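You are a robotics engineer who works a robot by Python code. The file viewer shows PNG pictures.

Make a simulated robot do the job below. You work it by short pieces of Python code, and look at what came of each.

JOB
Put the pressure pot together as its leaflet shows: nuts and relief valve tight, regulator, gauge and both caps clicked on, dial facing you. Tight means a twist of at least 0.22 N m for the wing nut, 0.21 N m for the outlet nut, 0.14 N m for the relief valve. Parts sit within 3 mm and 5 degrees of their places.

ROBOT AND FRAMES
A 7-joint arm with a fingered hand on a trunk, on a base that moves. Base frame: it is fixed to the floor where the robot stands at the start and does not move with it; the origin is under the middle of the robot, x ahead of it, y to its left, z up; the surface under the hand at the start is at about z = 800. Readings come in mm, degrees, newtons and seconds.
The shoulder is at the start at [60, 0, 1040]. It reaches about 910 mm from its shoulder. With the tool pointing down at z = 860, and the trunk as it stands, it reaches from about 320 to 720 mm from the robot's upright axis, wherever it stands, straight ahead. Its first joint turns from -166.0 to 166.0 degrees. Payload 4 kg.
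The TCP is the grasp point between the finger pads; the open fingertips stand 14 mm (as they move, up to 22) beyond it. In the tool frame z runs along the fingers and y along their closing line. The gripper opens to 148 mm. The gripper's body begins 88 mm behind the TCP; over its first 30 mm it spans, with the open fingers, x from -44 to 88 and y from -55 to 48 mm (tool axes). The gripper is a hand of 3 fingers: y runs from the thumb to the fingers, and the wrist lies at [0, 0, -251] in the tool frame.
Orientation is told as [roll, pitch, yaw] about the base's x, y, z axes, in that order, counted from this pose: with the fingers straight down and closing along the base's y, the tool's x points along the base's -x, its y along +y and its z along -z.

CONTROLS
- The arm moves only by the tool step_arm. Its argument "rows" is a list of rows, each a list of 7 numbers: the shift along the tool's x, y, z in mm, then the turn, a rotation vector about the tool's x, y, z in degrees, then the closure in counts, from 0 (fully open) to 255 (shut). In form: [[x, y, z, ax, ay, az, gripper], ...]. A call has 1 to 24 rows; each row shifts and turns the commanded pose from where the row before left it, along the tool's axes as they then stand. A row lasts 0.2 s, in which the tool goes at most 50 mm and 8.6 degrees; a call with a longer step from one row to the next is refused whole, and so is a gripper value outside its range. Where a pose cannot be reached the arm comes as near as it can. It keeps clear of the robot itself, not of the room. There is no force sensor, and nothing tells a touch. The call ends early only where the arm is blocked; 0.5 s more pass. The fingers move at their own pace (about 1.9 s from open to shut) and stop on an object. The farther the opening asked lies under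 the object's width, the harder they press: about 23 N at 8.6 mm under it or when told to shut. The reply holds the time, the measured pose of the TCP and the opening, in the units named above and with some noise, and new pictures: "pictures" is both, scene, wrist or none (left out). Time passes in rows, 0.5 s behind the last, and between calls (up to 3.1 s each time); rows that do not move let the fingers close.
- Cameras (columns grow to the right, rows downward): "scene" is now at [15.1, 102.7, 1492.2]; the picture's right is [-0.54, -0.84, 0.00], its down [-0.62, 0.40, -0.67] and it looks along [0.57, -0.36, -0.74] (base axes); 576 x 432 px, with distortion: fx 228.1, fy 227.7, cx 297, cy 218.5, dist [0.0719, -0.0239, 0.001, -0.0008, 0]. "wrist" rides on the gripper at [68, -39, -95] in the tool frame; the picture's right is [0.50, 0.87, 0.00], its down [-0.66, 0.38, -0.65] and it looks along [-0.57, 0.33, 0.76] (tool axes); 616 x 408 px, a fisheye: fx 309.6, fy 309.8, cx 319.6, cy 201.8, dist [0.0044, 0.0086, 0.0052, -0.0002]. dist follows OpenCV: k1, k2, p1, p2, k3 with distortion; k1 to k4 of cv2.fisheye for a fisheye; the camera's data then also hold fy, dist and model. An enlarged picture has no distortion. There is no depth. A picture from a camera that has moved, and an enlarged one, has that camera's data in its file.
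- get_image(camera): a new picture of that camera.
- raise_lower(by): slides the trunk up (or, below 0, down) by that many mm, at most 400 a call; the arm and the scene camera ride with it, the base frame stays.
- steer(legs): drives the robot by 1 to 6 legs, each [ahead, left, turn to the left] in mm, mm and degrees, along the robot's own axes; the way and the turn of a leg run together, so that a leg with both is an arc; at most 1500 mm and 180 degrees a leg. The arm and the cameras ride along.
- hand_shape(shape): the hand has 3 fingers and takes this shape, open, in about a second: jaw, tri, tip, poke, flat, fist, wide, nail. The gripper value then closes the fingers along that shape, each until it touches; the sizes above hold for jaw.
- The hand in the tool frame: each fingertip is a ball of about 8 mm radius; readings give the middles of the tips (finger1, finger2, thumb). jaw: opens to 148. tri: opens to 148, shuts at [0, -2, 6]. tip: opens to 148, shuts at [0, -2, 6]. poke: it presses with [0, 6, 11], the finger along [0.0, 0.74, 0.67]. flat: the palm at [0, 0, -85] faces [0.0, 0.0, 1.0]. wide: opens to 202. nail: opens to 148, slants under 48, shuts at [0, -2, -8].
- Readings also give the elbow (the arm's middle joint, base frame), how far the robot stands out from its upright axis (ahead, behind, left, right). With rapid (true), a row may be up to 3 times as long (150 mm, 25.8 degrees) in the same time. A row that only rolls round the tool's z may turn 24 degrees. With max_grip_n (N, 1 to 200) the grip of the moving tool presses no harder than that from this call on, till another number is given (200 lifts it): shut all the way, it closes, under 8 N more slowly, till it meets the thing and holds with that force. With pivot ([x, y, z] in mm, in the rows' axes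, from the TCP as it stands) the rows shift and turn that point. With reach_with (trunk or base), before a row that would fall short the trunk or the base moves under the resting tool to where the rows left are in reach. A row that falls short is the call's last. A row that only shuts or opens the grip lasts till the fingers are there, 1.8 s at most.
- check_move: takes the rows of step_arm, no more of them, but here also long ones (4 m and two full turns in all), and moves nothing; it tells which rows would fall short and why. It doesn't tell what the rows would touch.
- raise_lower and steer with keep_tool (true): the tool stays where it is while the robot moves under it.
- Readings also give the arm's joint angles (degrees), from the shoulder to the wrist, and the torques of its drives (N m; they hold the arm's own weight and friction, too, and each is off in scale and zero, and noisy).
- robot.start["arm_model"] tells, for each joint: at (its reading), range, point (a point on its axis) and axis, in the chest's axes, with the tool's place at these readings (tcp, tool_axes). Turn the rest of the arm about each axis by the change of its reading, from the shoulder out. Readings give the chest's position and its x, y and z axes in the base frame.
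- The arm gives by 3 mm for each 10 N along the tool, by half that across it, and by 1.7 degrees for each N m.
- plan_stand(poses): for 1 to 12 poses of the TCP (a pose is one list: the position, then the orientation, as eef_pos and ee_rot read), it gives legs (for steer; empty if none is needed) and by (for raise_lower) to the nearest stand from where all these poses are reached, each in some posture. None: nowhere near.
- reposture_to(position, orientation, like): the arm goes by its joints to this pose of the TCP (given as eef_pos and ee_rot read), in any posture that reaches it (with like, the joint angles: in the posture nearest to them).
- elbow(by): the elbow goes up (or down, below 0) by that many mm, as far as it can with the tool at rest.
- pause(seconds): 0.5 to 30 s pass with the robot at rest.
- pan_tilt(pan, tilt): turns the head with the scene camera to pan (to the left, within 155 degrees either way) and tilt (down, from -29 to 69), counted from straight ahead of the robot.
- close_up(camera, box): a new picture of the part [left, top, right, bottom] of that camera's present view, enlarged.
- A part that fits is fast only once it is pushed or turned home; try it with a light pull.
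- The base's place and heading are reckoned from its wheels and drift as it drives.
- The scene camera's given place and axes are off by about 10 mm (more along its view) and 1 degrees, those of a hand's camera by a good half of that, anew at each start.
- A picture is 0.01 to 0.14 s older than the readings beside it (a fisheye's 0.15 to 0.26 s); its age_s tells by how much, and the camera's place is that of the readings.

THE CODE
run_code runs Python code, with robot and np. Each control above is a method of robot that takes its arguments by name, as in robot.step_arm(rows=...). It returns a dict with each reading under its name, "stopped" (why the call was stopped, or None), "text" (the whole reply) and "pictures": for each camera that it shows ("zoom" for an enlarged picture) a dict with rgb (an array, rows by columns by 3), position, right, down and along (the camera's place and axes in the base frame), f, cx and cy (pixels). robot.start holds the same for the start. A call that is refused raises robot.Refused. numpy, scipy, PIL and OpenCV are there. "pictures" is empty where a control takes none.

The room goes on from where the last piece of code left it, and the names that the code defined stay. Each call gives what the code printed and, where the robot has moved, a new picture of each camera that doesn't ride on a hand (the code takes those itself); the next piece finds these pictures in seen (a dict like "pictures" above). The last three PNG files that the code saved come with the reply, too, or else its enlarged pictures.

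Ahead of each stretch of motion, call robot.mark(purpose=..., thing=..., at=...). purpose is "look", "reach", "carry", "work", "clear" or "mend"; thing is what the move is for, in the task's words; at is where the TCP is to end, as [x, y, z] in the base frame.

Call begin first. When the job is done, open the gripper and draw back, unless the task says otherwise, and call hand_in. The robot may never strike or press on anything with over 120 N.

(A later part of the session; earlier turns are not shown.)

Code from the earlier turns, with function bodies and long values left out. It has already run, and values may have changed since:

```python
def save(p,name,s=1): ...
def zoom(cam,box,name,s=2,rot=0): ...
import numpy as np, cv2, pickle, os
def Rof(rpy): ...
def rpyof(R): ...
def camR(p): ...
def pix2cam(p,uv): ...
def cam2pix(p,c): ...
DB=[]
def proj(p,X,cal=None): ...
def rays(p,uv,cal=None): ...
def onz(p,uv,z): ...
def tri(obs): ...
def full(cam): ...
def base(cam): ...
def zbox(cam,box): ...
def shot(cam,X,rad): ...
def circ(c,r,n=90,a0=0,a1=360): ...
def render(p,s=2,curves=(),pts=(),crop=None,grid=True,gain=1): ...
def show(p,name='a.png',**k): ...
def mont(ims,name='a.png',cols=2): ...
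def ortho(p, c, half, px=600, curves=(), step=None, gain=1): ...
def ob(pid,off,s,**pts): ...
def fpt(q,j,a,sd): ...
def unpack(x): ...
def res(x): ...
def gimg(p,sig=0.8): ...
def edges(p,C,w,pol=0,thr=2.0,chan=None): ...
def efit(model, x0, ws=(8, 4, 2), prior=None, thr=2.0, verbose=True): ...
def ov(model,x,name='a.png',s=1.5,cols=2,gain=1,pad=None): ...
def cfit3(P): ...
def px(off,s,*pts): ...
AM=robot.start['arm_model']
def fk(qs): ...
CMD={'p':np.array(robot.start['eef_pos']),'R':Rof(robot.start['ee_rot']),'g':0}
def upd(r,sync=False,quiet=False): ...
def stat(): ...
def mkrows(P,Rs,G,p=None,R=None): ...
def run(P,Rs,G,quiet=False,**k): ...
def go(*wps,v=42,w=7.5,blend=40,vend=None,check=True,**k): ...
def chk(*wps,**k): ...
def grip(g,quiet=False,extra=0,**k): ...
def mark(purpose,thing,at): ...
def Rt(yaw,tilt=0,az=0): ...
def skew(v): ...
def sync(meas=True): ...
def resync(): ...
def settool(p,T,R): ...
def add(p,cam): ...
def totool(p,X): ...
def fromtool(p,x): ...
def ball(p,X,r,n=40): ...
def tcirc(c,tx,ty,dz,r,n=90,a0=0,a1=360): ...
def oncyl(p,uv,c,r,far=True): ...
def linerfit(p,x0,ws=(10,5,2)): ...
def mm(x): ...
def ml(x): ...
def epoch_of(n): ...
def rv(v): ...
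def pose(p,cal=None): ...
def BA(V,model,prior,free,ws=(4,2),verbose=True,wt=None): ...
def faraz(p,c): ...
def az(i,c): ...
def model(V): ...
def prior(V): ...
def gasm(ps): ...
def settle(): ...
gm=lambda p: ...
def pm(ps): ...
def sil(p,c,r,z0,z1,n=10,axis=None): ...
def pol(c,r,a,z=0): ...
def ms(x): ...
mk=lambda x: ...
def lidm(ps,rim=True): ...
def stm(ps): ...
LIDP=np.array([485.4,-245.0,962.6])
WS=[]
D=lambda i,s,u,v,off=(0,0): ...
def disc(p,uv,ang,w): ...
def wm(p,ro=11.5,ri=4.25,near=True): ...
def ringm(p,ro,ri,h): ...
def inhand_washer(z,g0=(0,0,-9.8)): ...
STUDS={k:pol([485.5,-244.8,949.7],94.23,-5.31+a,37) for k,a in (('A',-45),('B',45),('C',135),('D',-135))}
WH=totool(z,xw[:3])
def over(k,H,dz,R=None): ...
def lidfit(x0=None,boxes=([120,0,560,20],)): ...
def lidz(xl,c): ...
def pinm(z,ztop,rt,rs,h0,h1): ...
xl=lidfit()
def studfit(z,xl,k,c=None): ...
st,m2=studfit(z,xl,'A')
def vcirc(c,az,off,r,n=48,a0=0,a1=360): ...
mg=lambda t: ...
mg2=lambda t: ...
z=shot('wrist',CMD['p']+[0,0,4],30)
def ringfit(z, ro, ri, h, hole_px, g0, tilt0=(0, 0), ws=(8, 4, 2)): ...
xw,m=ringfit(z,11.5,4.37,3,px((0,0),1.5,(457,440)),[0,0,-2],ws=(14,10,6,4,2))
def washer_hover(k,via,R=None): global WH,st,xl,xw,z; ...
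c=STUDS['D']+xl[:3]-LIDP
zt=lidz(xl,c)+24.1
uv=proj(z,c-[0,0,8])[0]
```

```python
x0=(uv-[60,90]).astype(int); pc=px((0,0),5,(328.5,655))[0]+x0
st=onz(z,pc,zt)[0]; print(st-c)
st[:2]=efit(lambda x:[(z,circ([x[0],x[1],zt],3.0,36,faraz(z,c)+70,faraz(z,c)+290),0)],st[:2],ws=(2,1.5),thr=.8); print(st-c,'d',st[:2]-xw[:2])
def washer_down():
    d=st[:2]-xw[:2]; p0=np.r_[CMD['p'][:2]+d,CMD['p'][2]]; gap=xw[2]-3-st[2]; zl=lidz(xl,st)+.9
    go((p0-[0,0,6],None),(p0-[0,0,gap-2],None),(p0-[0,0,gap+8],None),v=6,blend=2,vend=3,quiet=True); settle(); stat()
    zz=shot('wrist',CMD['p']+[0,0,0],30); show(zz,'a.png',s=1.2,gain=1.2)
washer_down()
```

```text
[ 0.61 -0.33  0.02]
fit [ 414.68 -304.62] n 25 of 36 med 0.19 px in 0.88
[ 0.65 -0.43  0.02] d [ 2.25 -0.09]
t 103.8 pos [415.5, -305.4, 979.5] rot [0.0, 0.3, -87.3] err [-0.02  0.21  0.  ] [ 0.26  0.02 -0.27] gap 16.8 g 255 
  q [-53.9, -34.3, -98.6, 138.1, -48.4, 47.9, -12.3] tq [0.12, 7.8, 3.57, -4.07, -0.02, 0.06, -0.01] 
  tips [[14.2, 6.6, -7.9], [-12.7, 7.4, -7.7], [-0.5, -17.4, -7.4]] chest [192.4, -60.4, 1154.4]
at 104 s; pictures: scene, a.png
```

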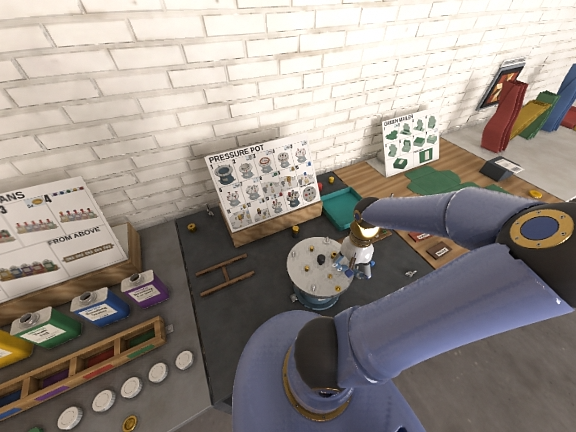

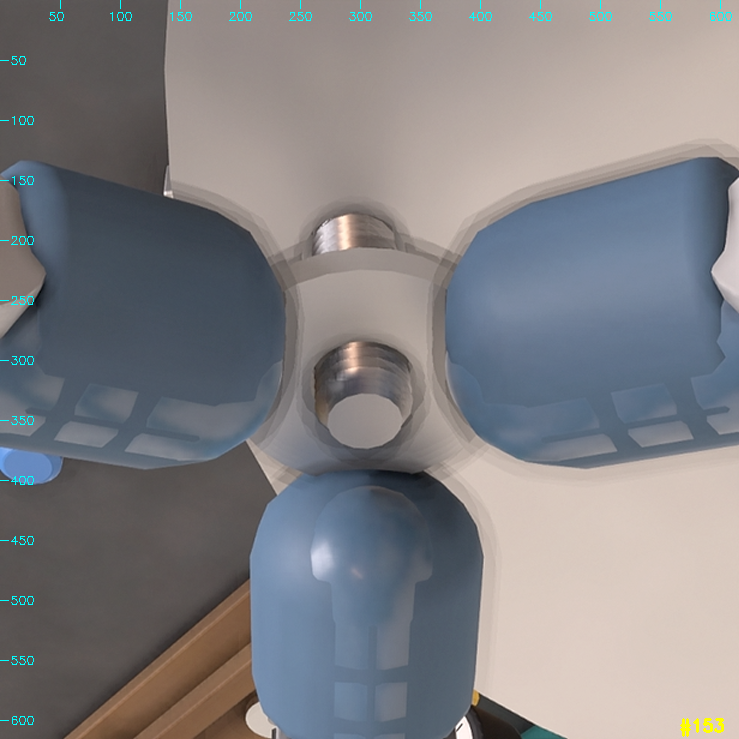

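```python
def washer_release(up=45,extra=(0,0)):
    go((np.r_[CMD['p'][:2],lidz(xl,st)+ZT],None),v=5,vend=2,quiet=True)
    mark('clear','washer',CMD['p']+[0,0,up])
    grip(197,quiet=True)
    go((CMD['p']+[0,0,28],None),(CMD['p']+[extra[0],extra[1],up],None),v=30,blend=10,quiet=True); sync()
ZT=.6
washer_release(60,(15,-30))
r=robot.hand_shape(shape='tri'); CMD['g']=0; upd(r,quiet=True)
a=shot('scene',[450,-300,970],70); c1=render(a,s=1.3)
W3=WS[2][:3]+[1,.6,1.3]
mark('reach','washer',W3)
wps=(([500,-470,1000],Rt(-60),150),([W3[0],W3[1],925],Rt(-35.3),200),([W3[0]+1.5,W3[1],W3[2]+38],None,205))
chk(*wps); go(*wps,v=34,blend=45,vend=5,quiet=True,max_grip_n=10); settle(); sync(); stat()
wf=full('wrist'); z=shot('wrist',fromtool(wf,[0,0,30]),36)
x=efit(wm(z,11.5,4.37),W3,ws=(25,12,5,2)); print(totool(z,x))
mont([c1,render(z,s=1.2,curves=[c[1] for c in wm(z,11.5,4.37)(x)])]); show(wf,'b.png',s=1.8)
```

```text
11 rows: every row is in reach
fingertips at the last pose, as now bent (base frame): [[534.0, -484.0, 842.0], [648.0, -565.0, 842.0], [521.0, -623.0, 842.0]]
t 112.1 pos [569.5, -558.8, 847.9] rot [-0.1, 0.1, -35.5] err [ 1.67 -0.92 -0.37] [-0.02  0.13 -0.18] gap 30.4 g 205 
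  q [-94.7, -78.9, -119.7, 66.2, -66.6, 68.5, -81.2] tq [0.2, 20.03, 5.93, -3.0, -0.06, 0.06, -0.01] 
  tips [[19.2, 12.4, 6.4], [-19.0, 11.0, 6.3], [0.1, -22.9, 6.5]] chest [193.8, -60.0, 1156.9] 
fit [ 564.62 -556.49  809.79] n 90 of 90 med 0.11 px in 1.00
[ 3.42 -0.71 38.48]
at 112 s; pictures: scene, a.png, b.png
```

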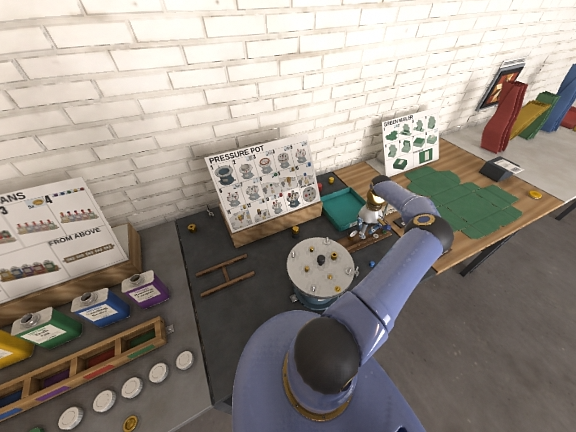

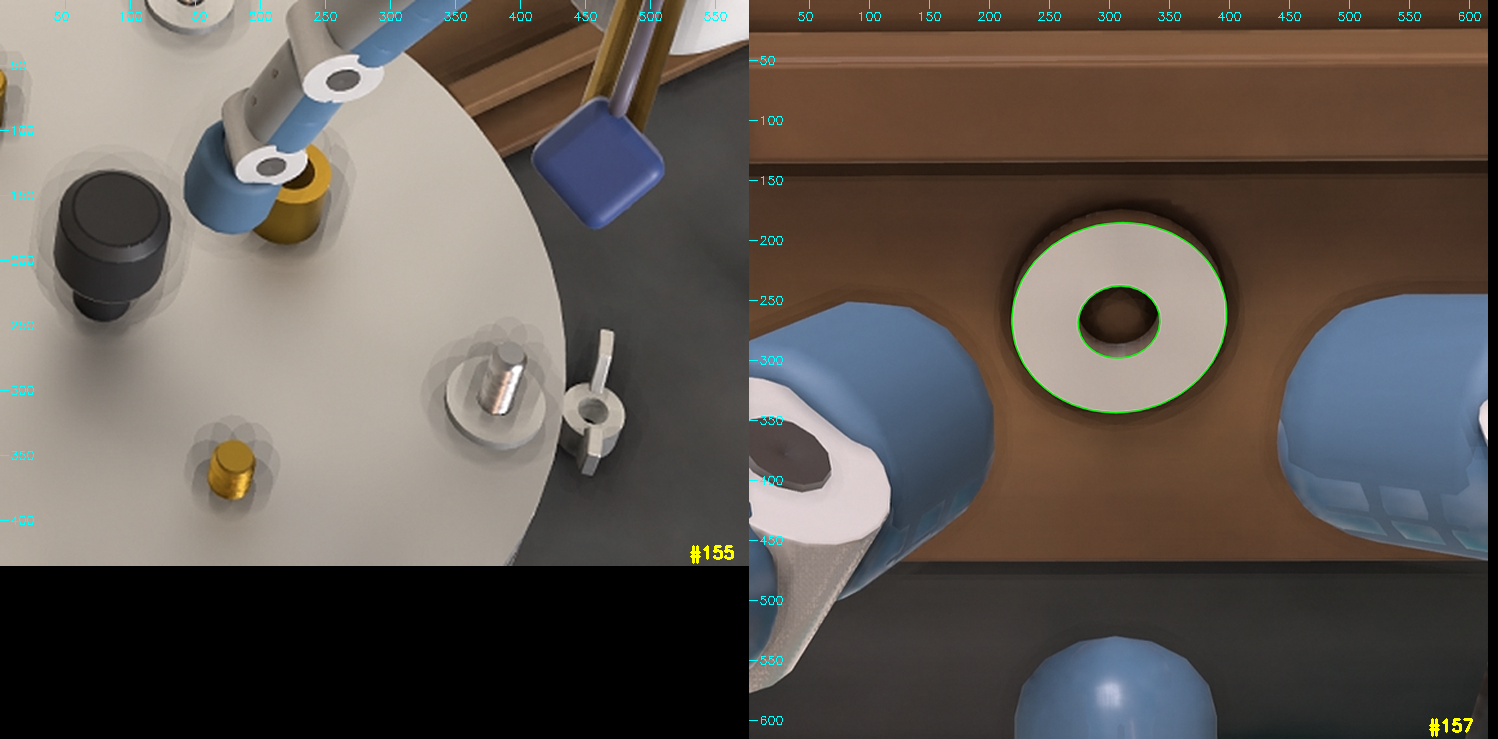

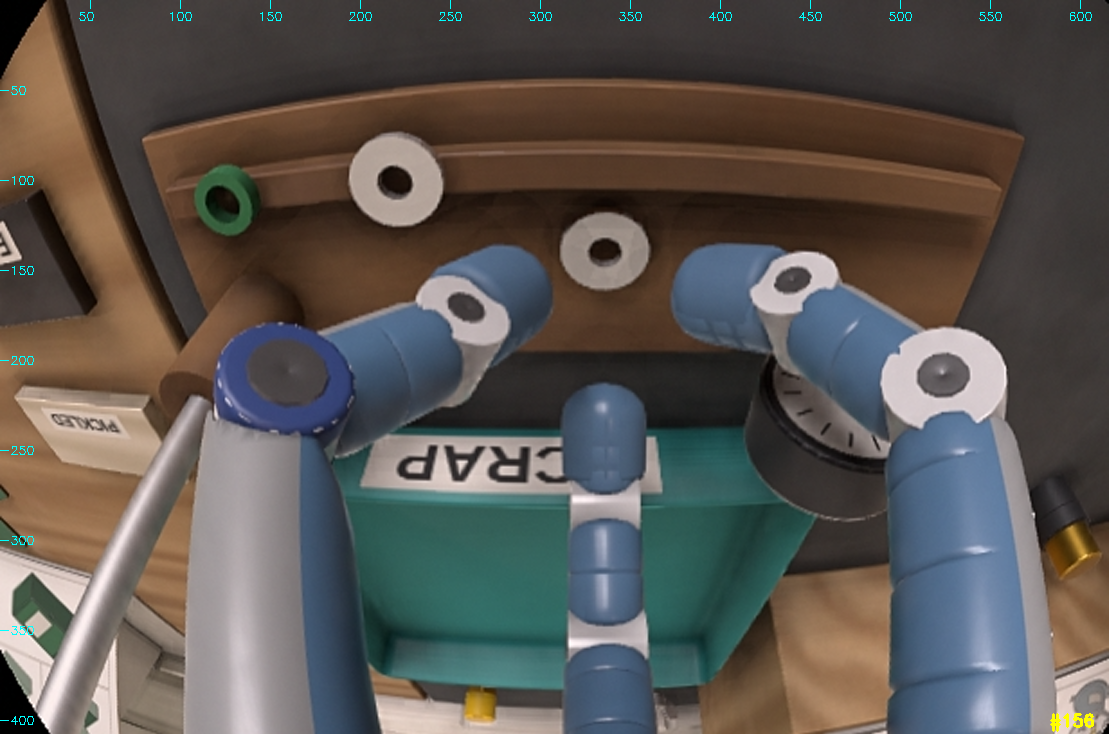

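```python
print('rail edge',onz(z,px((749,0),1.2,(1118,161)),x[2]+5.3)-x)
go(([x[0]+1.2,x[1]-.1,x[2]+22],None),([x[0]+1.2,x[1]-.1,x[2]-3+14.3-1.0],None),v=12,vend=3,blend=5)
grip(255,max_grip_n=5)
mark('carry','washer',STUDS['B']-[0,0,10])
go((CMD['p']+[0,0,20],None),v=8,quiet=True); settle(); stat()
z=shot('wrist',CMD['p']+[0,0,-11],30); show(z,'a.png',s=1.3,gain=1.2)
```

```text
rail edge [[-20.23   0.91   5.3 ]]
t 113.3 pos [566.6, -556.0, 821.8] rot [-0.1, 0.1, -35.5] err [0.78 0.59 1.71] [-0.02  0.13 -0.18] gap 30.5 g 205 
  q [-94.9, -81.4, -121.0, 65.9, -68.0, 66.4, -80.8] tq [-0.25, 19.17, 5.81, -3.01, 0.01, 0.04, -0.05] 
  tips [[19.2, 12.4, 6.4], [-19.0, 11.0, 6.3], [0.1, -22.9, 6.5]] chest [193.7, -59.9, 1156.9] 
t 114.6 pos [565.9, -556.8, 822.5] rot [-0.1, 0.1, -35.5] err [ 0.08 -0.21  2.41] [-0.02  0.13 -0.18] gap 9.6 g 255 
  q [-94.9, -81.3, -120.9, 66.0, -67.9, 66.4, -80.8] tq [0.4, 18.34, 4.69, -2.67, -0.1, 0.21, -0.02] 
  tips [[11.7, 5.7, 5.9], [-10.7, 6.4, 5.9], [0.2, -10.1, 5.2]] chest [193.6, -59.7, 1156.9] 
t 116.3 pos [565.8, -555.9, 839.9] rot [-0.1, 0.1, -35.5] err [-0.02  0.69 -0.19] [-0.02  0.13 -0.18] gap 7.4 g 255 
  q [-94.4, -79.5, -120.0, 66.8, -67.1, 67.8, -80.8] tq [0.02, 19.64, 5.94, -3.02, -0.08, 0.06, -0.01] 
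  tips [[11.0, 4.6, 6.1], [-10.1, 5.7, 5.6], [-0.1, -9.3, 6.1]] chest [193.8, -60.0, 1156.9]
at 116 s; pictures: scene, a.png
```

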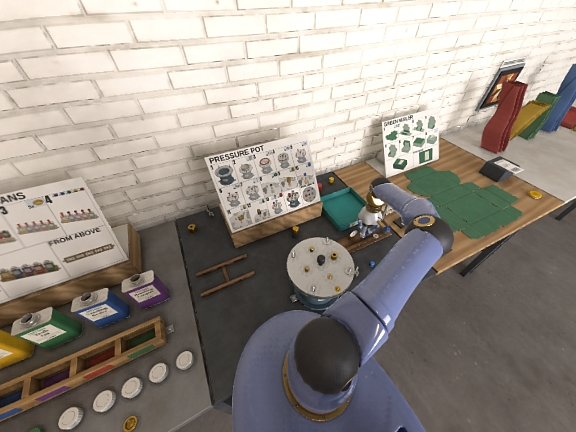

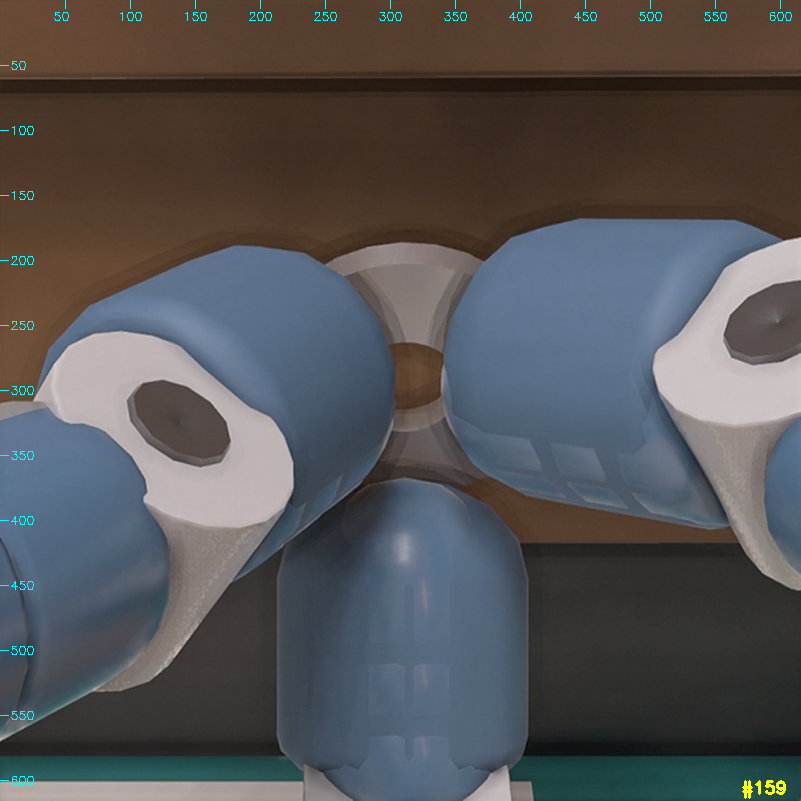

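```python
def m(x):
    a=faraz(z,x); T=lambda dz,r,n,a0,a1:(z,tcirc(x[:3],x[3],x[4],dz,r,n,a+a0,a+a1),0)
    return [T(0,11.5,14,160,200),T(-3,11.5,14,152,208),T(0,4.37,8,160,200),T(0,4.37,8,-20,20),T(-3,4.37,8,-20,20)]
print(totool(z,x), proj(z,x)*1.3)
for zt in (11,13,15):
    c=onz(z,px((0,0),1.3,(408,385)),fromtool(z,[0,0,zt])[2])[0]
    t=efit(m,np.r_[c,0,0],ws=(8,4,2)); print(totool(z,t[:3]))
show(z,'a.png',s=1.3,gain=1.3,curves=[c[1] for c in m(t)]+[circ(x,11.5)])
```

```text
[ 1.03 -0.61 30.3 ] [[384.72 264.43]]
fit [ 565.08 -555.55  827.31    0.33   -0.59] n 48 of 52 med 0.15 px in 0.98
[ 1.2   0.42 12.79]
fit [ 565.1  -555.55  827.29    0.43   -0.62] n 48 of 52 med 0.17 px in 0.98
[ 1.2   0.43 12.8 ]
fit [ 565.06 -555.55  827.34    0.22   -0.59] n 47 of 52 med 0.15 px in 1.00
[ 1.22  0.41 12.75]
at 116 s; pictures: a.png
```

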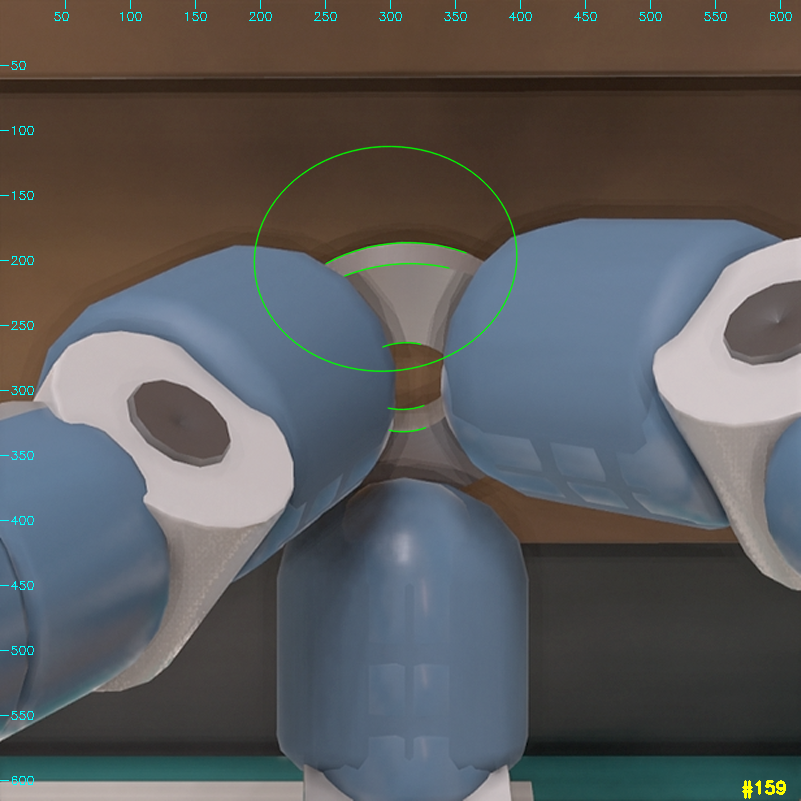

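```python
upd(robot.pause(seconds=1.5))
z=shot('wrist',CMD['p']+[0,0,-11],30)
t=efit(m,t,ws=(8,4,2)); print(totool(z,t[:3])); show(z,'a.png',s=1,gain=1.3,curves=[c[1] for c in m(t)])
```

```text
t 117.8 pos [565.8, -555.9, 839.9] rot [-0.1, 0.1, -35.5] err [-0.02  0.69 -0.19] [-0.02  0.13 -0.18] gap 7.4 g 255 
  q [-94.4, -79.5, -120.0, 66.8, -67.1, 67.8, -80.7] tq [0.06, 19.8, 5.97, -3.07, -0.06, 0.06, -0.01] 
  tips [[11.0, 4.6, 6.1], [-10.1, 5.7, 5.6], [-0.1, -9.3, 6.1]] chest [193.7, -60.0, 1156.9] 
fit [ 565.05 -555.5   827.27    0.41   -0.66] n 48 of 52 med 0.16 px in 0.98
[ 1.26  0.45 12.82]
at 118 s; pictures: scene, a.png
```

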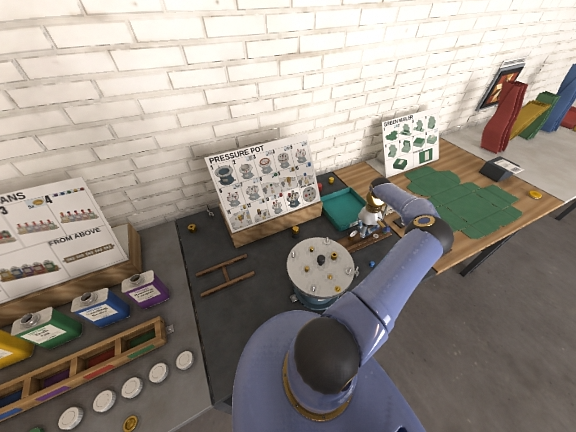

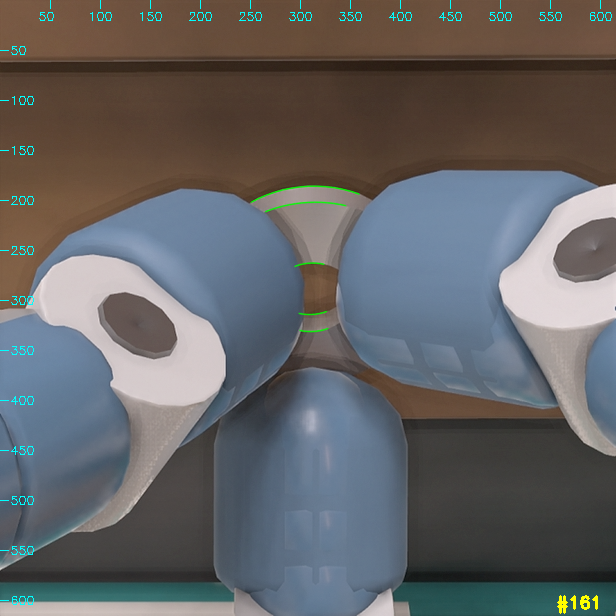

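```python
xw=t
def washer_hover(k,via,R=None,mfun=None,v=36):
    global z,xw,xl,st,WH,c_,zt_
    WH=totool(z,xw[:3]); up=25+WH[2]+3
    wps=(*via,(over(k,WH,up+12,R),R),(over(k,WH,up,R),None))
    chk(*wps); go(*wps,v=v,blend=50,vend=4,quiet=True); settle(); sync(); stat()
    z=shot('wrist',fromtool({'T':CMD['p'],'TR':CMD['R']},WH+[0,0,14]),34)
    if mfun: xw=efit(mfun,np.r_[fromtool(z,WH),0,0],ws=(10,6,4,2)); m_=mfun; print('in hand',totool(z,xw[:3]))
    else: xw,m_=ringfit(z,11.5,4.37,3,proj(z,fromtool(z,WH)),WH,ws=(12,8,4,2))
    xl=lidfit(); c_=STUDS[k]+xl[:3]-LIDP; st,m2=studfit(z,xl,k); print('st-pred',st-c_,'d',st[:2]-xw[:2],'gap',xw[2]-3-st[2])
    uv=proj(z,st-[0,0,8])[0]
    mont([render(z,s=1.3,curves=[c[1] for c in m_(xw)+m2(st)],gain=1.2),render(z,s=5,crop=np.r_[uv-[60,80],uv+[60,80]],gain=1.2,curves=[c[1] for c in m2(st)])])
washer_hover('B',(([565,-552,930],None),([575,-420,1045],None)),mfun=m,v=28)
```

```text
14 rows: every row is in reach
fingertips at the last pose, as now bent (base frame): [[553.0, -175.0, 1021.0], [571.0, -186.0, 1021.0], [553.0, -193.0, 1021.0]]
t 122.9 pos [559.4, -184.5, 1026.3] rot [-0.1, 0.1, -35.5] err [ 0.08  0.44 -0.85] [-0.01  0.11 -0.16] gap 7.6 g 255 
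  q [-87.4, -37.1, -92.4, 128.5, -44.7, 59.1, -33.1] tq [0.2, 8.05, 4.21, -4.74, -0.05, 0.06, -0.01] 
  tips [[11.0, 4.6, 6.1], [-10.1, 5.7, 5.6], [-0.1, -9.3, 6.1]] chest [192.4, -60.7, 1154.8] 
fit [ 558.51 -183.93 1014.57    0.18   -0.64] n 48 of 52 med 0.17 px in 0.98
in hand [ 1.24  0.36 12.58]
fit [ 486.65 -245.07  963.44   -0.01   -0.08] n 166 of 360 med 0.13 px in 0.92
fit [ 559.02 -184.16] n 39 of 48 med 0.30 px in 0.77
st-pred [-0.24  0.53  0.1 ] d [ 0.51 -0.22] gap 23.93656449398543
at 123 s; pictures: scene, a.png
```

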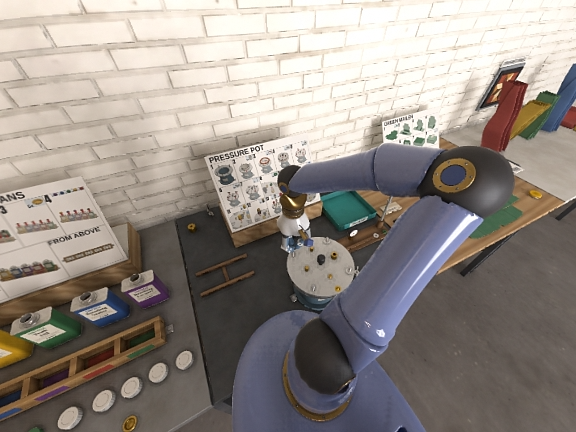

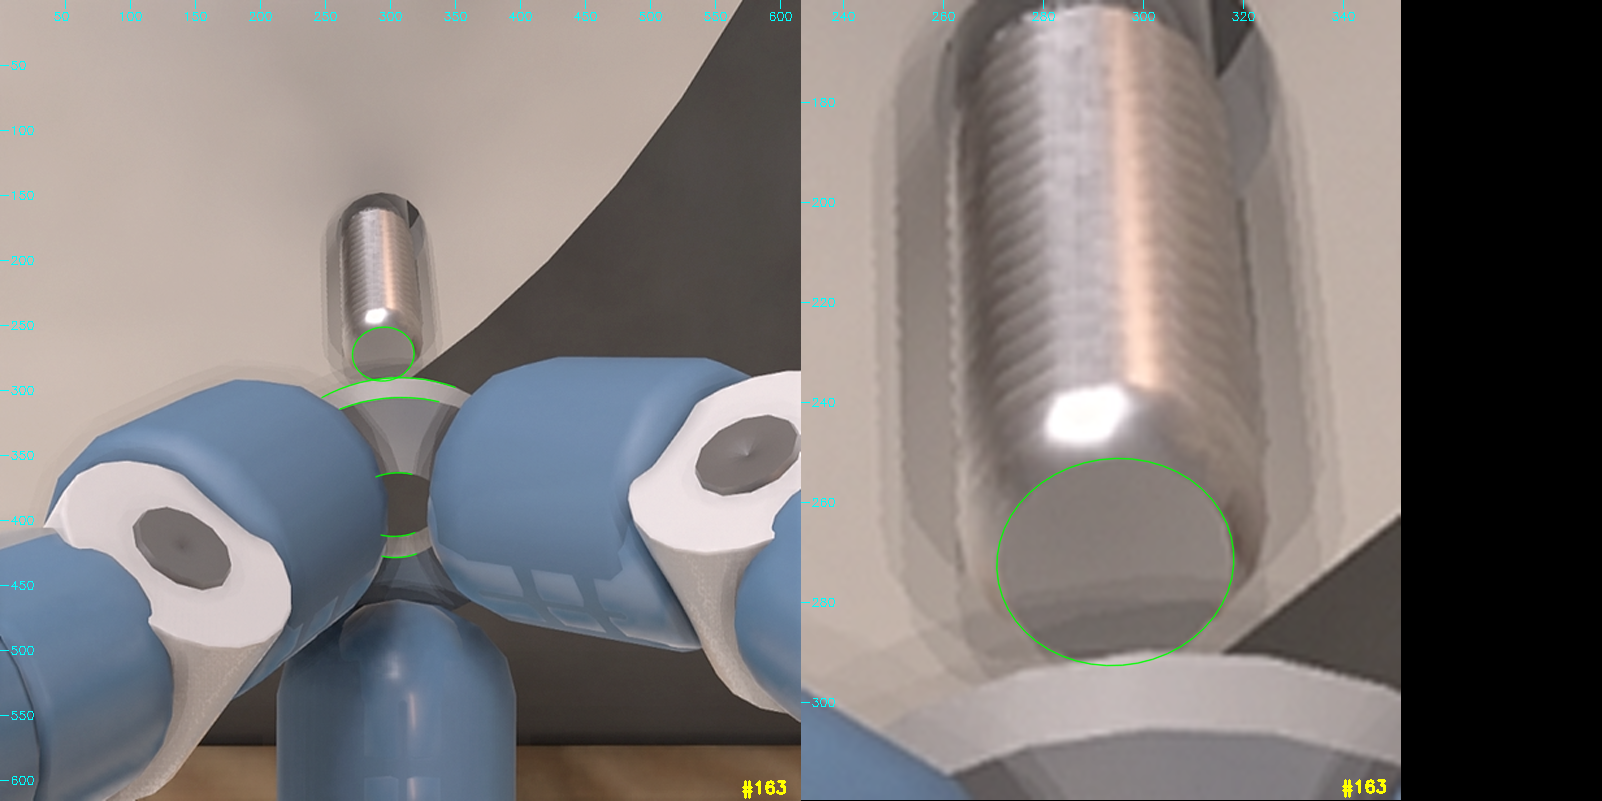

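```python
d=st[:2]-xw[:2]; p0=np.r_[CMD['p'][:2]+d,CMD['p'][2]]; gap=xw[2]-3-st[2]
go((p0-[0,0,6],None),(p0-[0,0,gap-2],None),(p0-[0,0,gap+7],None),v=7,blend=2,vend=2.5,quiet=True); settle(); stat()
z=shot('wrist',CMD['p']+[0,0,-12],30)
t=efit(m,np.r_[fromtool(z,WH),0,0],ws=(8,4,2)); print(totool(z,t[:3])); show(z,'a.png',s=1.3,gain=1.3)
```

```text
t 124.9 pos [558.8, -184.7, 997.9] rot [-0.1, 0.1, -35.5] err [-1.03  0.47  1.68] [-0.01  0.11 -0.16] gap 7.6 g 255 
  q [-91.9, -38.6, -98.8, 130.2, -49.0, 54.9, -30.3] tq [0.1, 9.11, 4.3, -4.27, -0.04, 0.03, -0.01] 
  tips [[11.0, 4.6, 6.1], [-10.1, 5.7, 5.6], [-0.1, -9.3, 6.1]] chest [192.4, -60.8, 1154.8] 
fit [ 557.63 -184.31  985.99   -1.59   -1.66] n 38 of 52 med 0.22 px in 0.82
[ 2.29 -0.56 10.22]
at 125 s; pictures: scene, a.png
```

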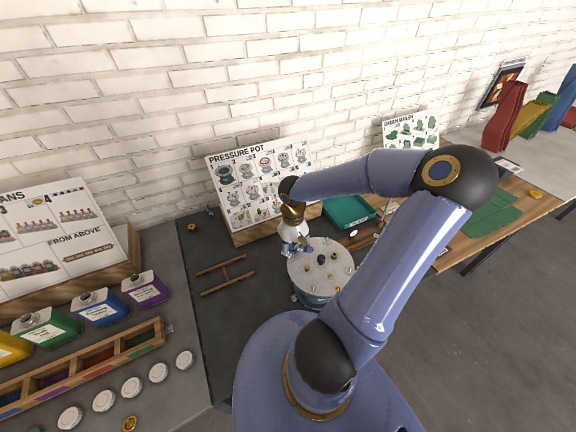

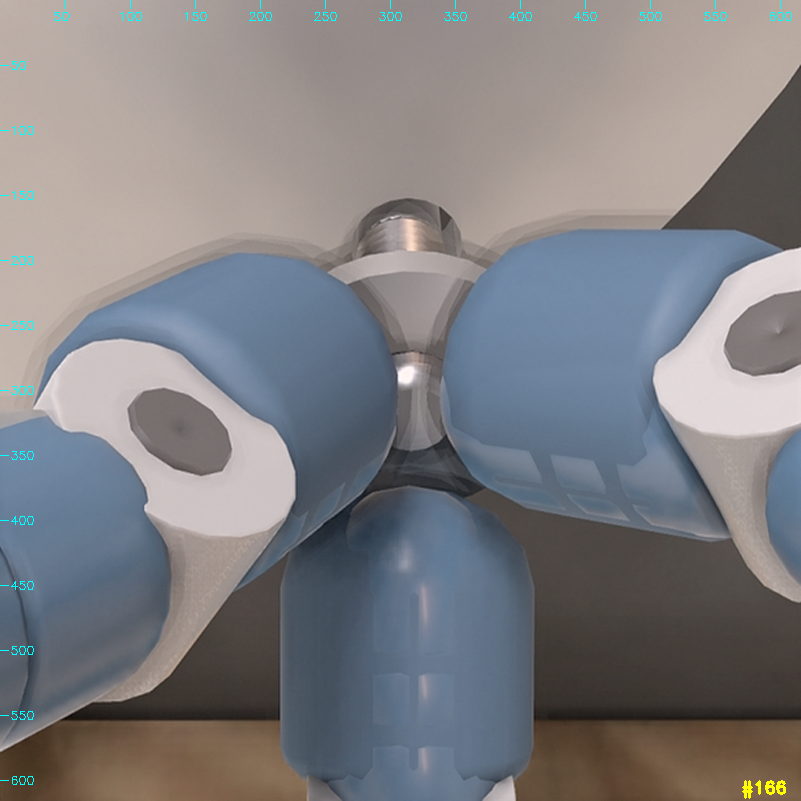

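```python
mark('clear','washer',CMD['p']+[0,0,40])
grip(205,quiet=True); settle()
z=shot('wrist',st-[0,0,16],30); a=shot('scene',st-[0,0,16],50)
t=efit(lambda x:wm(z,11.5,4.37)(x)[:1],st-[0,0,21],ws=(12,5,2)); print(t-st)
mont([render(z,s=1.2),render(a,s=1.2)])
```

```text
fit [ 558.87 -183.55  965.99] n 48 of 60 med 0.23 px in 0.94
[ -0.15   0.6  -21.64]
at 126 s; pictures: scene, a.png
```

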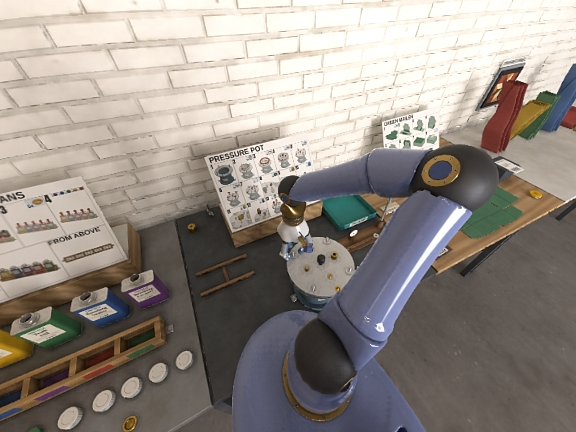

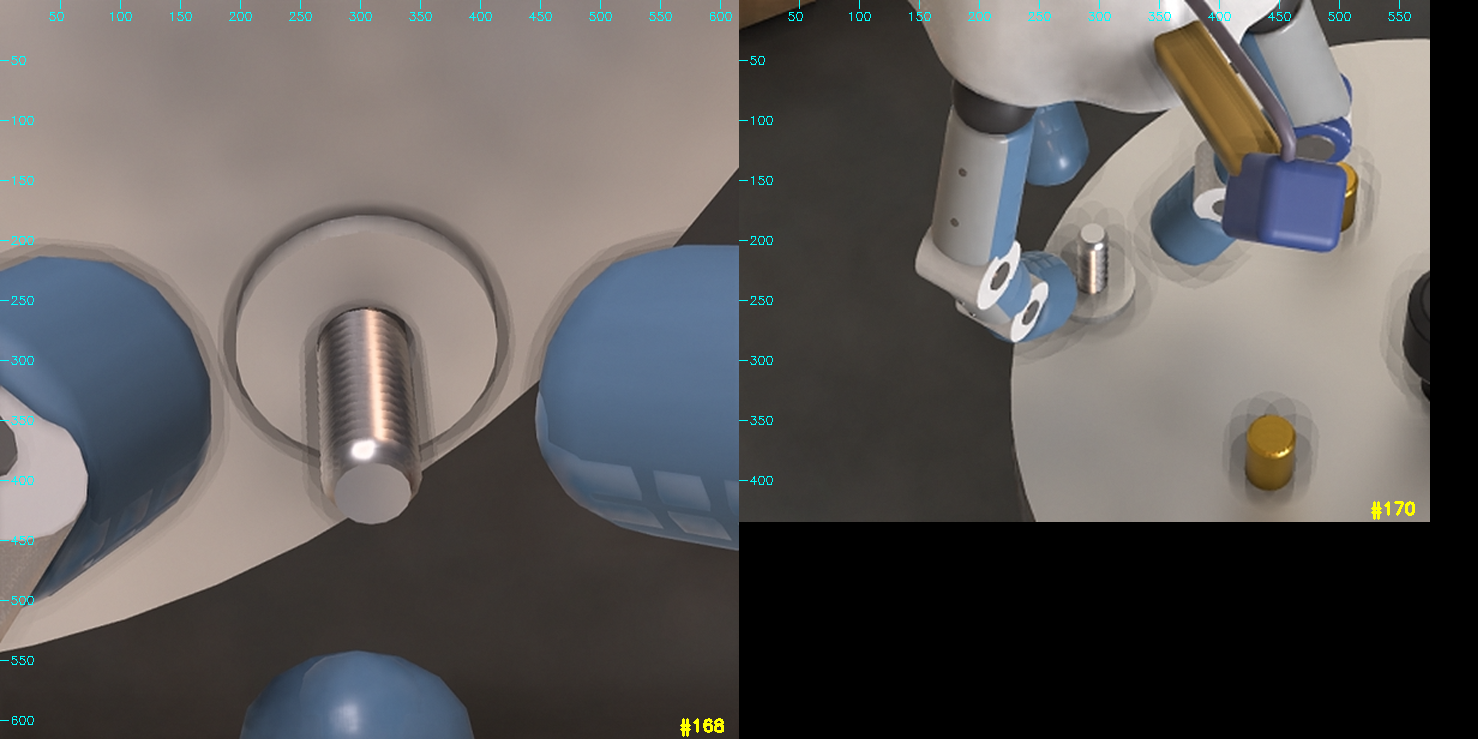

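```python
ps=[DB[i] for i in (41,156,145,139,17,15)]
def tubem(ps,z0=860,z1=965):
    def m(x):
        ax=np.array([x[2],x[3],100.]); ax/=np.linalg.norm(ax); c=np.array([x[0],x[1],850.])
        return [(p,s,0) for p in ps for s in sil(p,c,x[4],z0-850,z1-850,30,ax)]
    return m
xt=efit(tubem(ps),[571.5,-662,-1.5,3,4],ws=(6,3,1.5)); ov(tubem(ps[:4]),xt,'a.png',pad=40,cols=4)
x4=efit(wm(DB[156],11.5,4.37),WS[3][:3]+[0,1,1],ws=(8,4,2)); print(x4)
print('rail',onz(DB[156],px((0,0),1.8,(460,152),(460,192),(330,162),(330,202)),x4[2]-3)-x4)
```

```text
fit [ 575.6  -665.93   -2.76    3.24    4.96] n 184 of 360 med 0.38 px in 0.83
fit [ 535.35 -603.59  817.97] n 87 of 90 med 0.15 px in 0.94
[ 535.35 -603.59  817.97]
rail [[ -3.96  16.13  -3.  ]
 [  5.98  14.2   -3.  ]
 [ -7.02 -16.08  -3.  ]
 [  3.3  -19.44  -3.  ]]
at 126 s; pictures: none, as the robot has not moved
```

```python
go((CMD['p']+[0,-5,25],None),(CMD['p']+[5,-50,50],None),v=30,blend=10,quiet=True); sync()
r=robot.hand_shape(shape='nail'); CMD['g']=0; upd(r,quiet=True)
W4=x4.copy(); R4=Rt(-35.3,3,-58)
mark('reach','washer',W4)
wps=(([535,-440,1030],None,160),([515,-575,940],R4,197),(W4-R4[:,2]*26,None,197))
chk(*wps); go(*wps,v=32,blend=45,vend=5,quiet=True,max_grip_n=10); settle(); sync(); stat()
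wf=full('wrist'); z=shot('wrist',fromtool(wf,[0,0,18]),34)
x=efit(wm(z,11.5,4.37),W4,ws=(25,12,5,2)); print(totool(z,x))
a=shot('scene',[560,-640,920],130)
mont([render(z,s=1.2,curves=[c[1] for c in wm(z,11.5,4.37)(x)]),render(a,s=1.5)])
```

```text
13 rows: every row is in reach
fingertips at the last pose, as now bent (base frame): [[501.0, -530.0, 834.0], [616.0, -611.0, 840.0], [487.0, -670.0, 840.0]]
t 133.1 pos [534.2, -600.5, 845.0] rot [-1.2, -2.9, -35.3] err [-0.3   1.44  0.73] [-0.09 -0.07 -0.02] gap 33.2 g 197 
  q [-90.7, -79.8, -119.5, 63.6, -67.8, 66.3, -87.2] tq [0.19, 20.47, 5.85, -2.86, -0.09, 0.0, 0.0] 
  tips [[20.9, 12.0, -8.4], [-20.8, 11.7, -8.1], [0.7, -25.1, -7.8]] chest [192.4, -60.9, 1154.8] 
fit [ 536.02 -604.51  817.18] n 90 of 90 med 0.10 px in 1.00
[-1.4  -0.67 27.21]
at 133 s; pictures: scene, a.png
```

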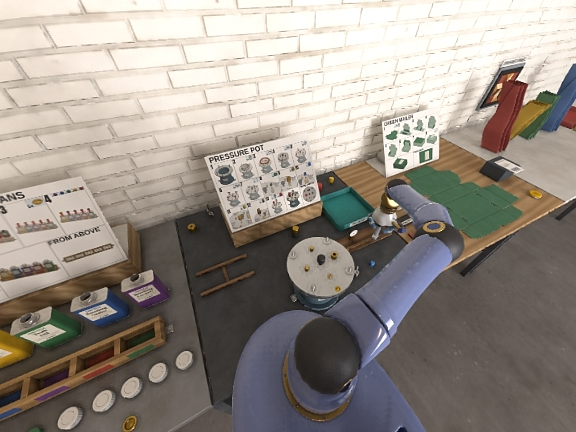

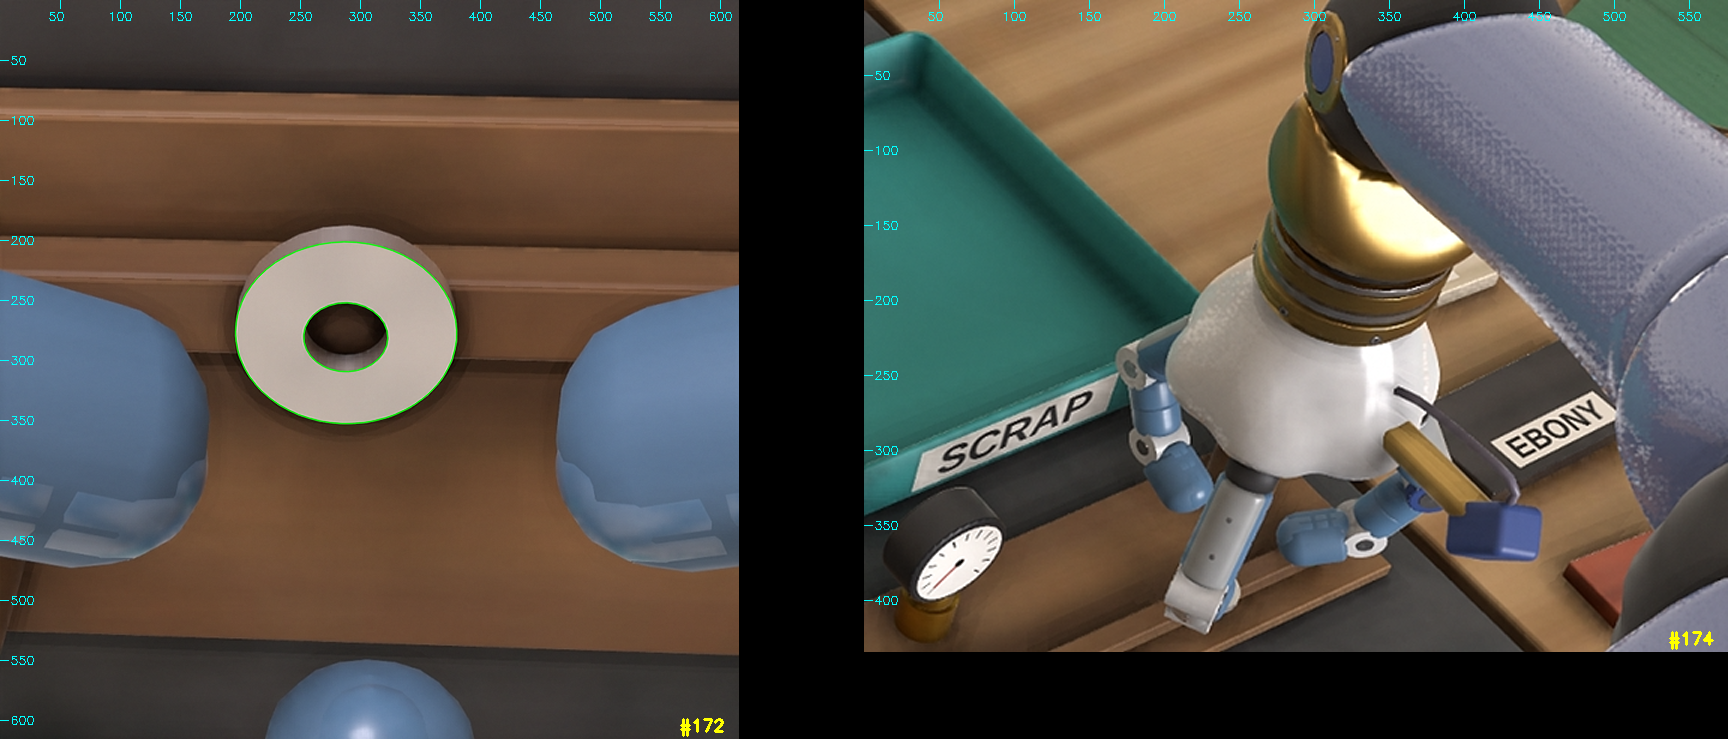

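```python
ax=CMD['R'][:,2]; g=x-[0,0,3+1.3]+ax*0+np.r_[ax[:2]*3,0]
go((g-ax*13,None),(g,None),v=12,vend=3,blend=5)
grip(255,max_grip_n=5)
mark('carry','washer',STUDS['C']-[0,0,22])
go((CMD['p']-ax*20,None),v=8,quiet=True); settle(); stat()
z=shot('wrist',CMD['p']+[0,0,4],30)
g0=np.array([0,0,-4.])
xw,m_=ringfit(z,11.5,4.37,3,proj(z,fromtool(z,g0)),g0,ws=(25,14,8,4,2)); show(z,'a.png',s=1.3,gain=1.2,curves=[c[1] for c in m_(xw)])
chk(([520,-570,930],None),([440,-400,1040],None),(STUDS['C']+[0,0,45],None),(STUDS['C']+[0,0,-22],None))
chk(([520,-570,930],None),([440,-400,1040],Rt(-80,3,-103)),(STUDS['C']+[0,0,45],Rt(-110,3,-133)),(STUDS['C']+[0,0,-22],None))
```

```text
t 134.3 pos [537.0, -604.2, 812.9] rot [-1.1, -2.8, -35.3] err [0.9  0.44 0.02] [ 0.05 -0.05 -0.02] gap 33.2 g 197 
  q [-92.2, -83.4, -120.7, 60.3, -69.0, 64.6, -88.1] tq [0.26, 20.88, 5.55, -2.61, -0.15, -0.13, 0.04] 
  tips [[20.9, 12.0, -8.4], [-20.8, 11.7, -8.1], [0.7, -25.1, -7.8]] chest [192.4, -60.9, 1154.8] 
t 135.6 pos [536.9, -604.4, 813.0] rot [-1.2, -2.9, -35.2] err [0.8  0.24 0.12] [-0.09 -0.07  0.08] gap 16.5 g 255 
  q [-92.2, -83.4, -120.7, 60.3, -69.0, 64.6, -88.1] tq [-0.06, 20.38, 5.57, -2.6, 0.01, 0.0, 0.0] 
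  tips [[20.9, 12.0, -8.4], [-14.3, 7.6, -7.8], [0.2, -11.1, -8.4]] chest [192.4, -60.9, 1154.8] 
t 137.5 pos [536.4, -605.0, 832.2] rot [-1.1, -2.9, -35.2] err [ 0.86 -1.25 -0.65] [-0.01 -0.13  0.08] gap 14.7 g 255 
  q [-91.6, -81.5, -119.9, 61.7, -68.3, 65.9, -87.8] tq [0.09, 20.18, 5.75, -2.94, -0.08, 0.0, -0.01] 
  tips [[18.9, 11.3, -7.7], [-11.8, 6.1, -8.4], [-0.1, -11.6, -9.4]] chest [192.4, -60.9, 1154.8] 
fit [ 539.94 -604.24  832.78   23.73  -35.71] n 28 of 94 med 0.26 px in 0.57
in hand [-3.86  2.14  0.22] tilt [ 23.73 -35.71]
17 rows: would fall short: row 14, 15, 16, 17 (row 14: joint 4 at its end (1 is at the shoulder); short by 36.0 mm and 0.0 degrees; the last pose is in reach with the trunk moved by -150.0 mm; with reach_with the robot looks for a place from which the rows are in reach)
fingertips at the last pose, as now bent (base frame): [[416.0, -152.0, 971.0], [438.0, -174.0, 973.0], [418.0, -182.0, 973.0]]
18 rows: would fall short: row 15, 16, 17, 18 (row 15: joint 4 at its end (1 is at the shoulder); short by 22.0 mm and 3.0 degrees; the last pose is in reach with the trunk moved by -100.0 mm; with reach_with the robot looks for a place from which the rows are in reach)
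fingertips at the last pose, as now bent (base frame): [[442.0, -158.0, 971.0], [427.0, -185.0, 973.0], [414.0, -168.0, 973.0]]
at 138 s; pictures: scene, a.png
```

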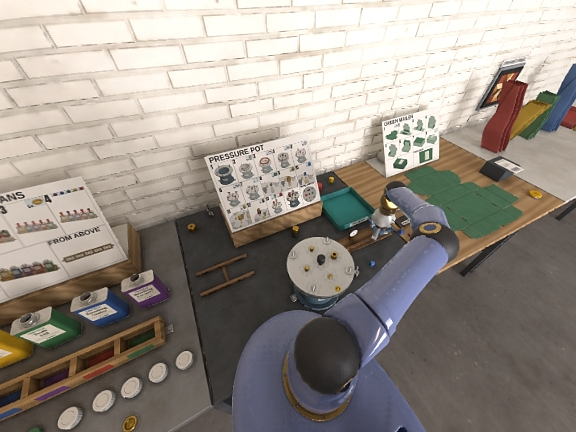

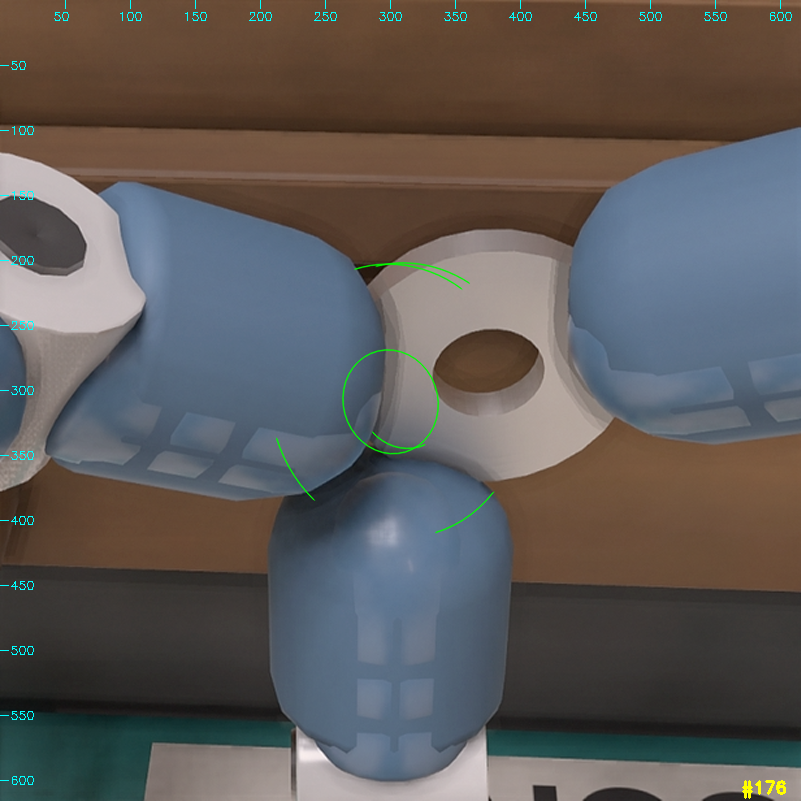

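```python
def m4(x):
    a=faraz(z,x); T=lambda dz,r,n,a0,a1:(z,tcirc(x[:3],x[3],x[4],dz,r,n,a+a0,a+a1),0)
    return [T(0,11.5,14,150,215),T(-3,11.5,14,150,215),T(0,11.5,12,5,55),T(0,4.37,40,0,360),T(-3,4.37,10,-35,35)]
c=onz(z,px((0,0),1.3,(489,372)),fromtool(z,[0,0,-5])[2])[0]
xw=efit(m4,np.r_[c,0,0],ws=(12,8,4,2)); print(totool(z,xw[:3])); show(z,'a.png',s=1.3,gain=1.2,curves=[c[1] for c in m4(xw)])
for q4 in (2,10,20,30,130,140,144,147):
    q=list(AM['at']); q[3]=q4; p_,R_=fk(q); print(q4,np.linalg.norm(p_-R_[:,2]*250.7-[60,0,0]))
```

```text
fit [ 534.01 -596.14  836.12   -3.7    -4.4 ] n 90 of 90 med 0.12 px in 0.97
[ 5.48  5.26 -3.64]
2 661.3022552772569
10 663.9898306938296
20 662.8020476428245
30 656.5720070345277
130 345.48302973354106
140 294.77582845042525
144 273.8485889558991
147 257.93582441929993
at 138 s; pictures: a.png
```

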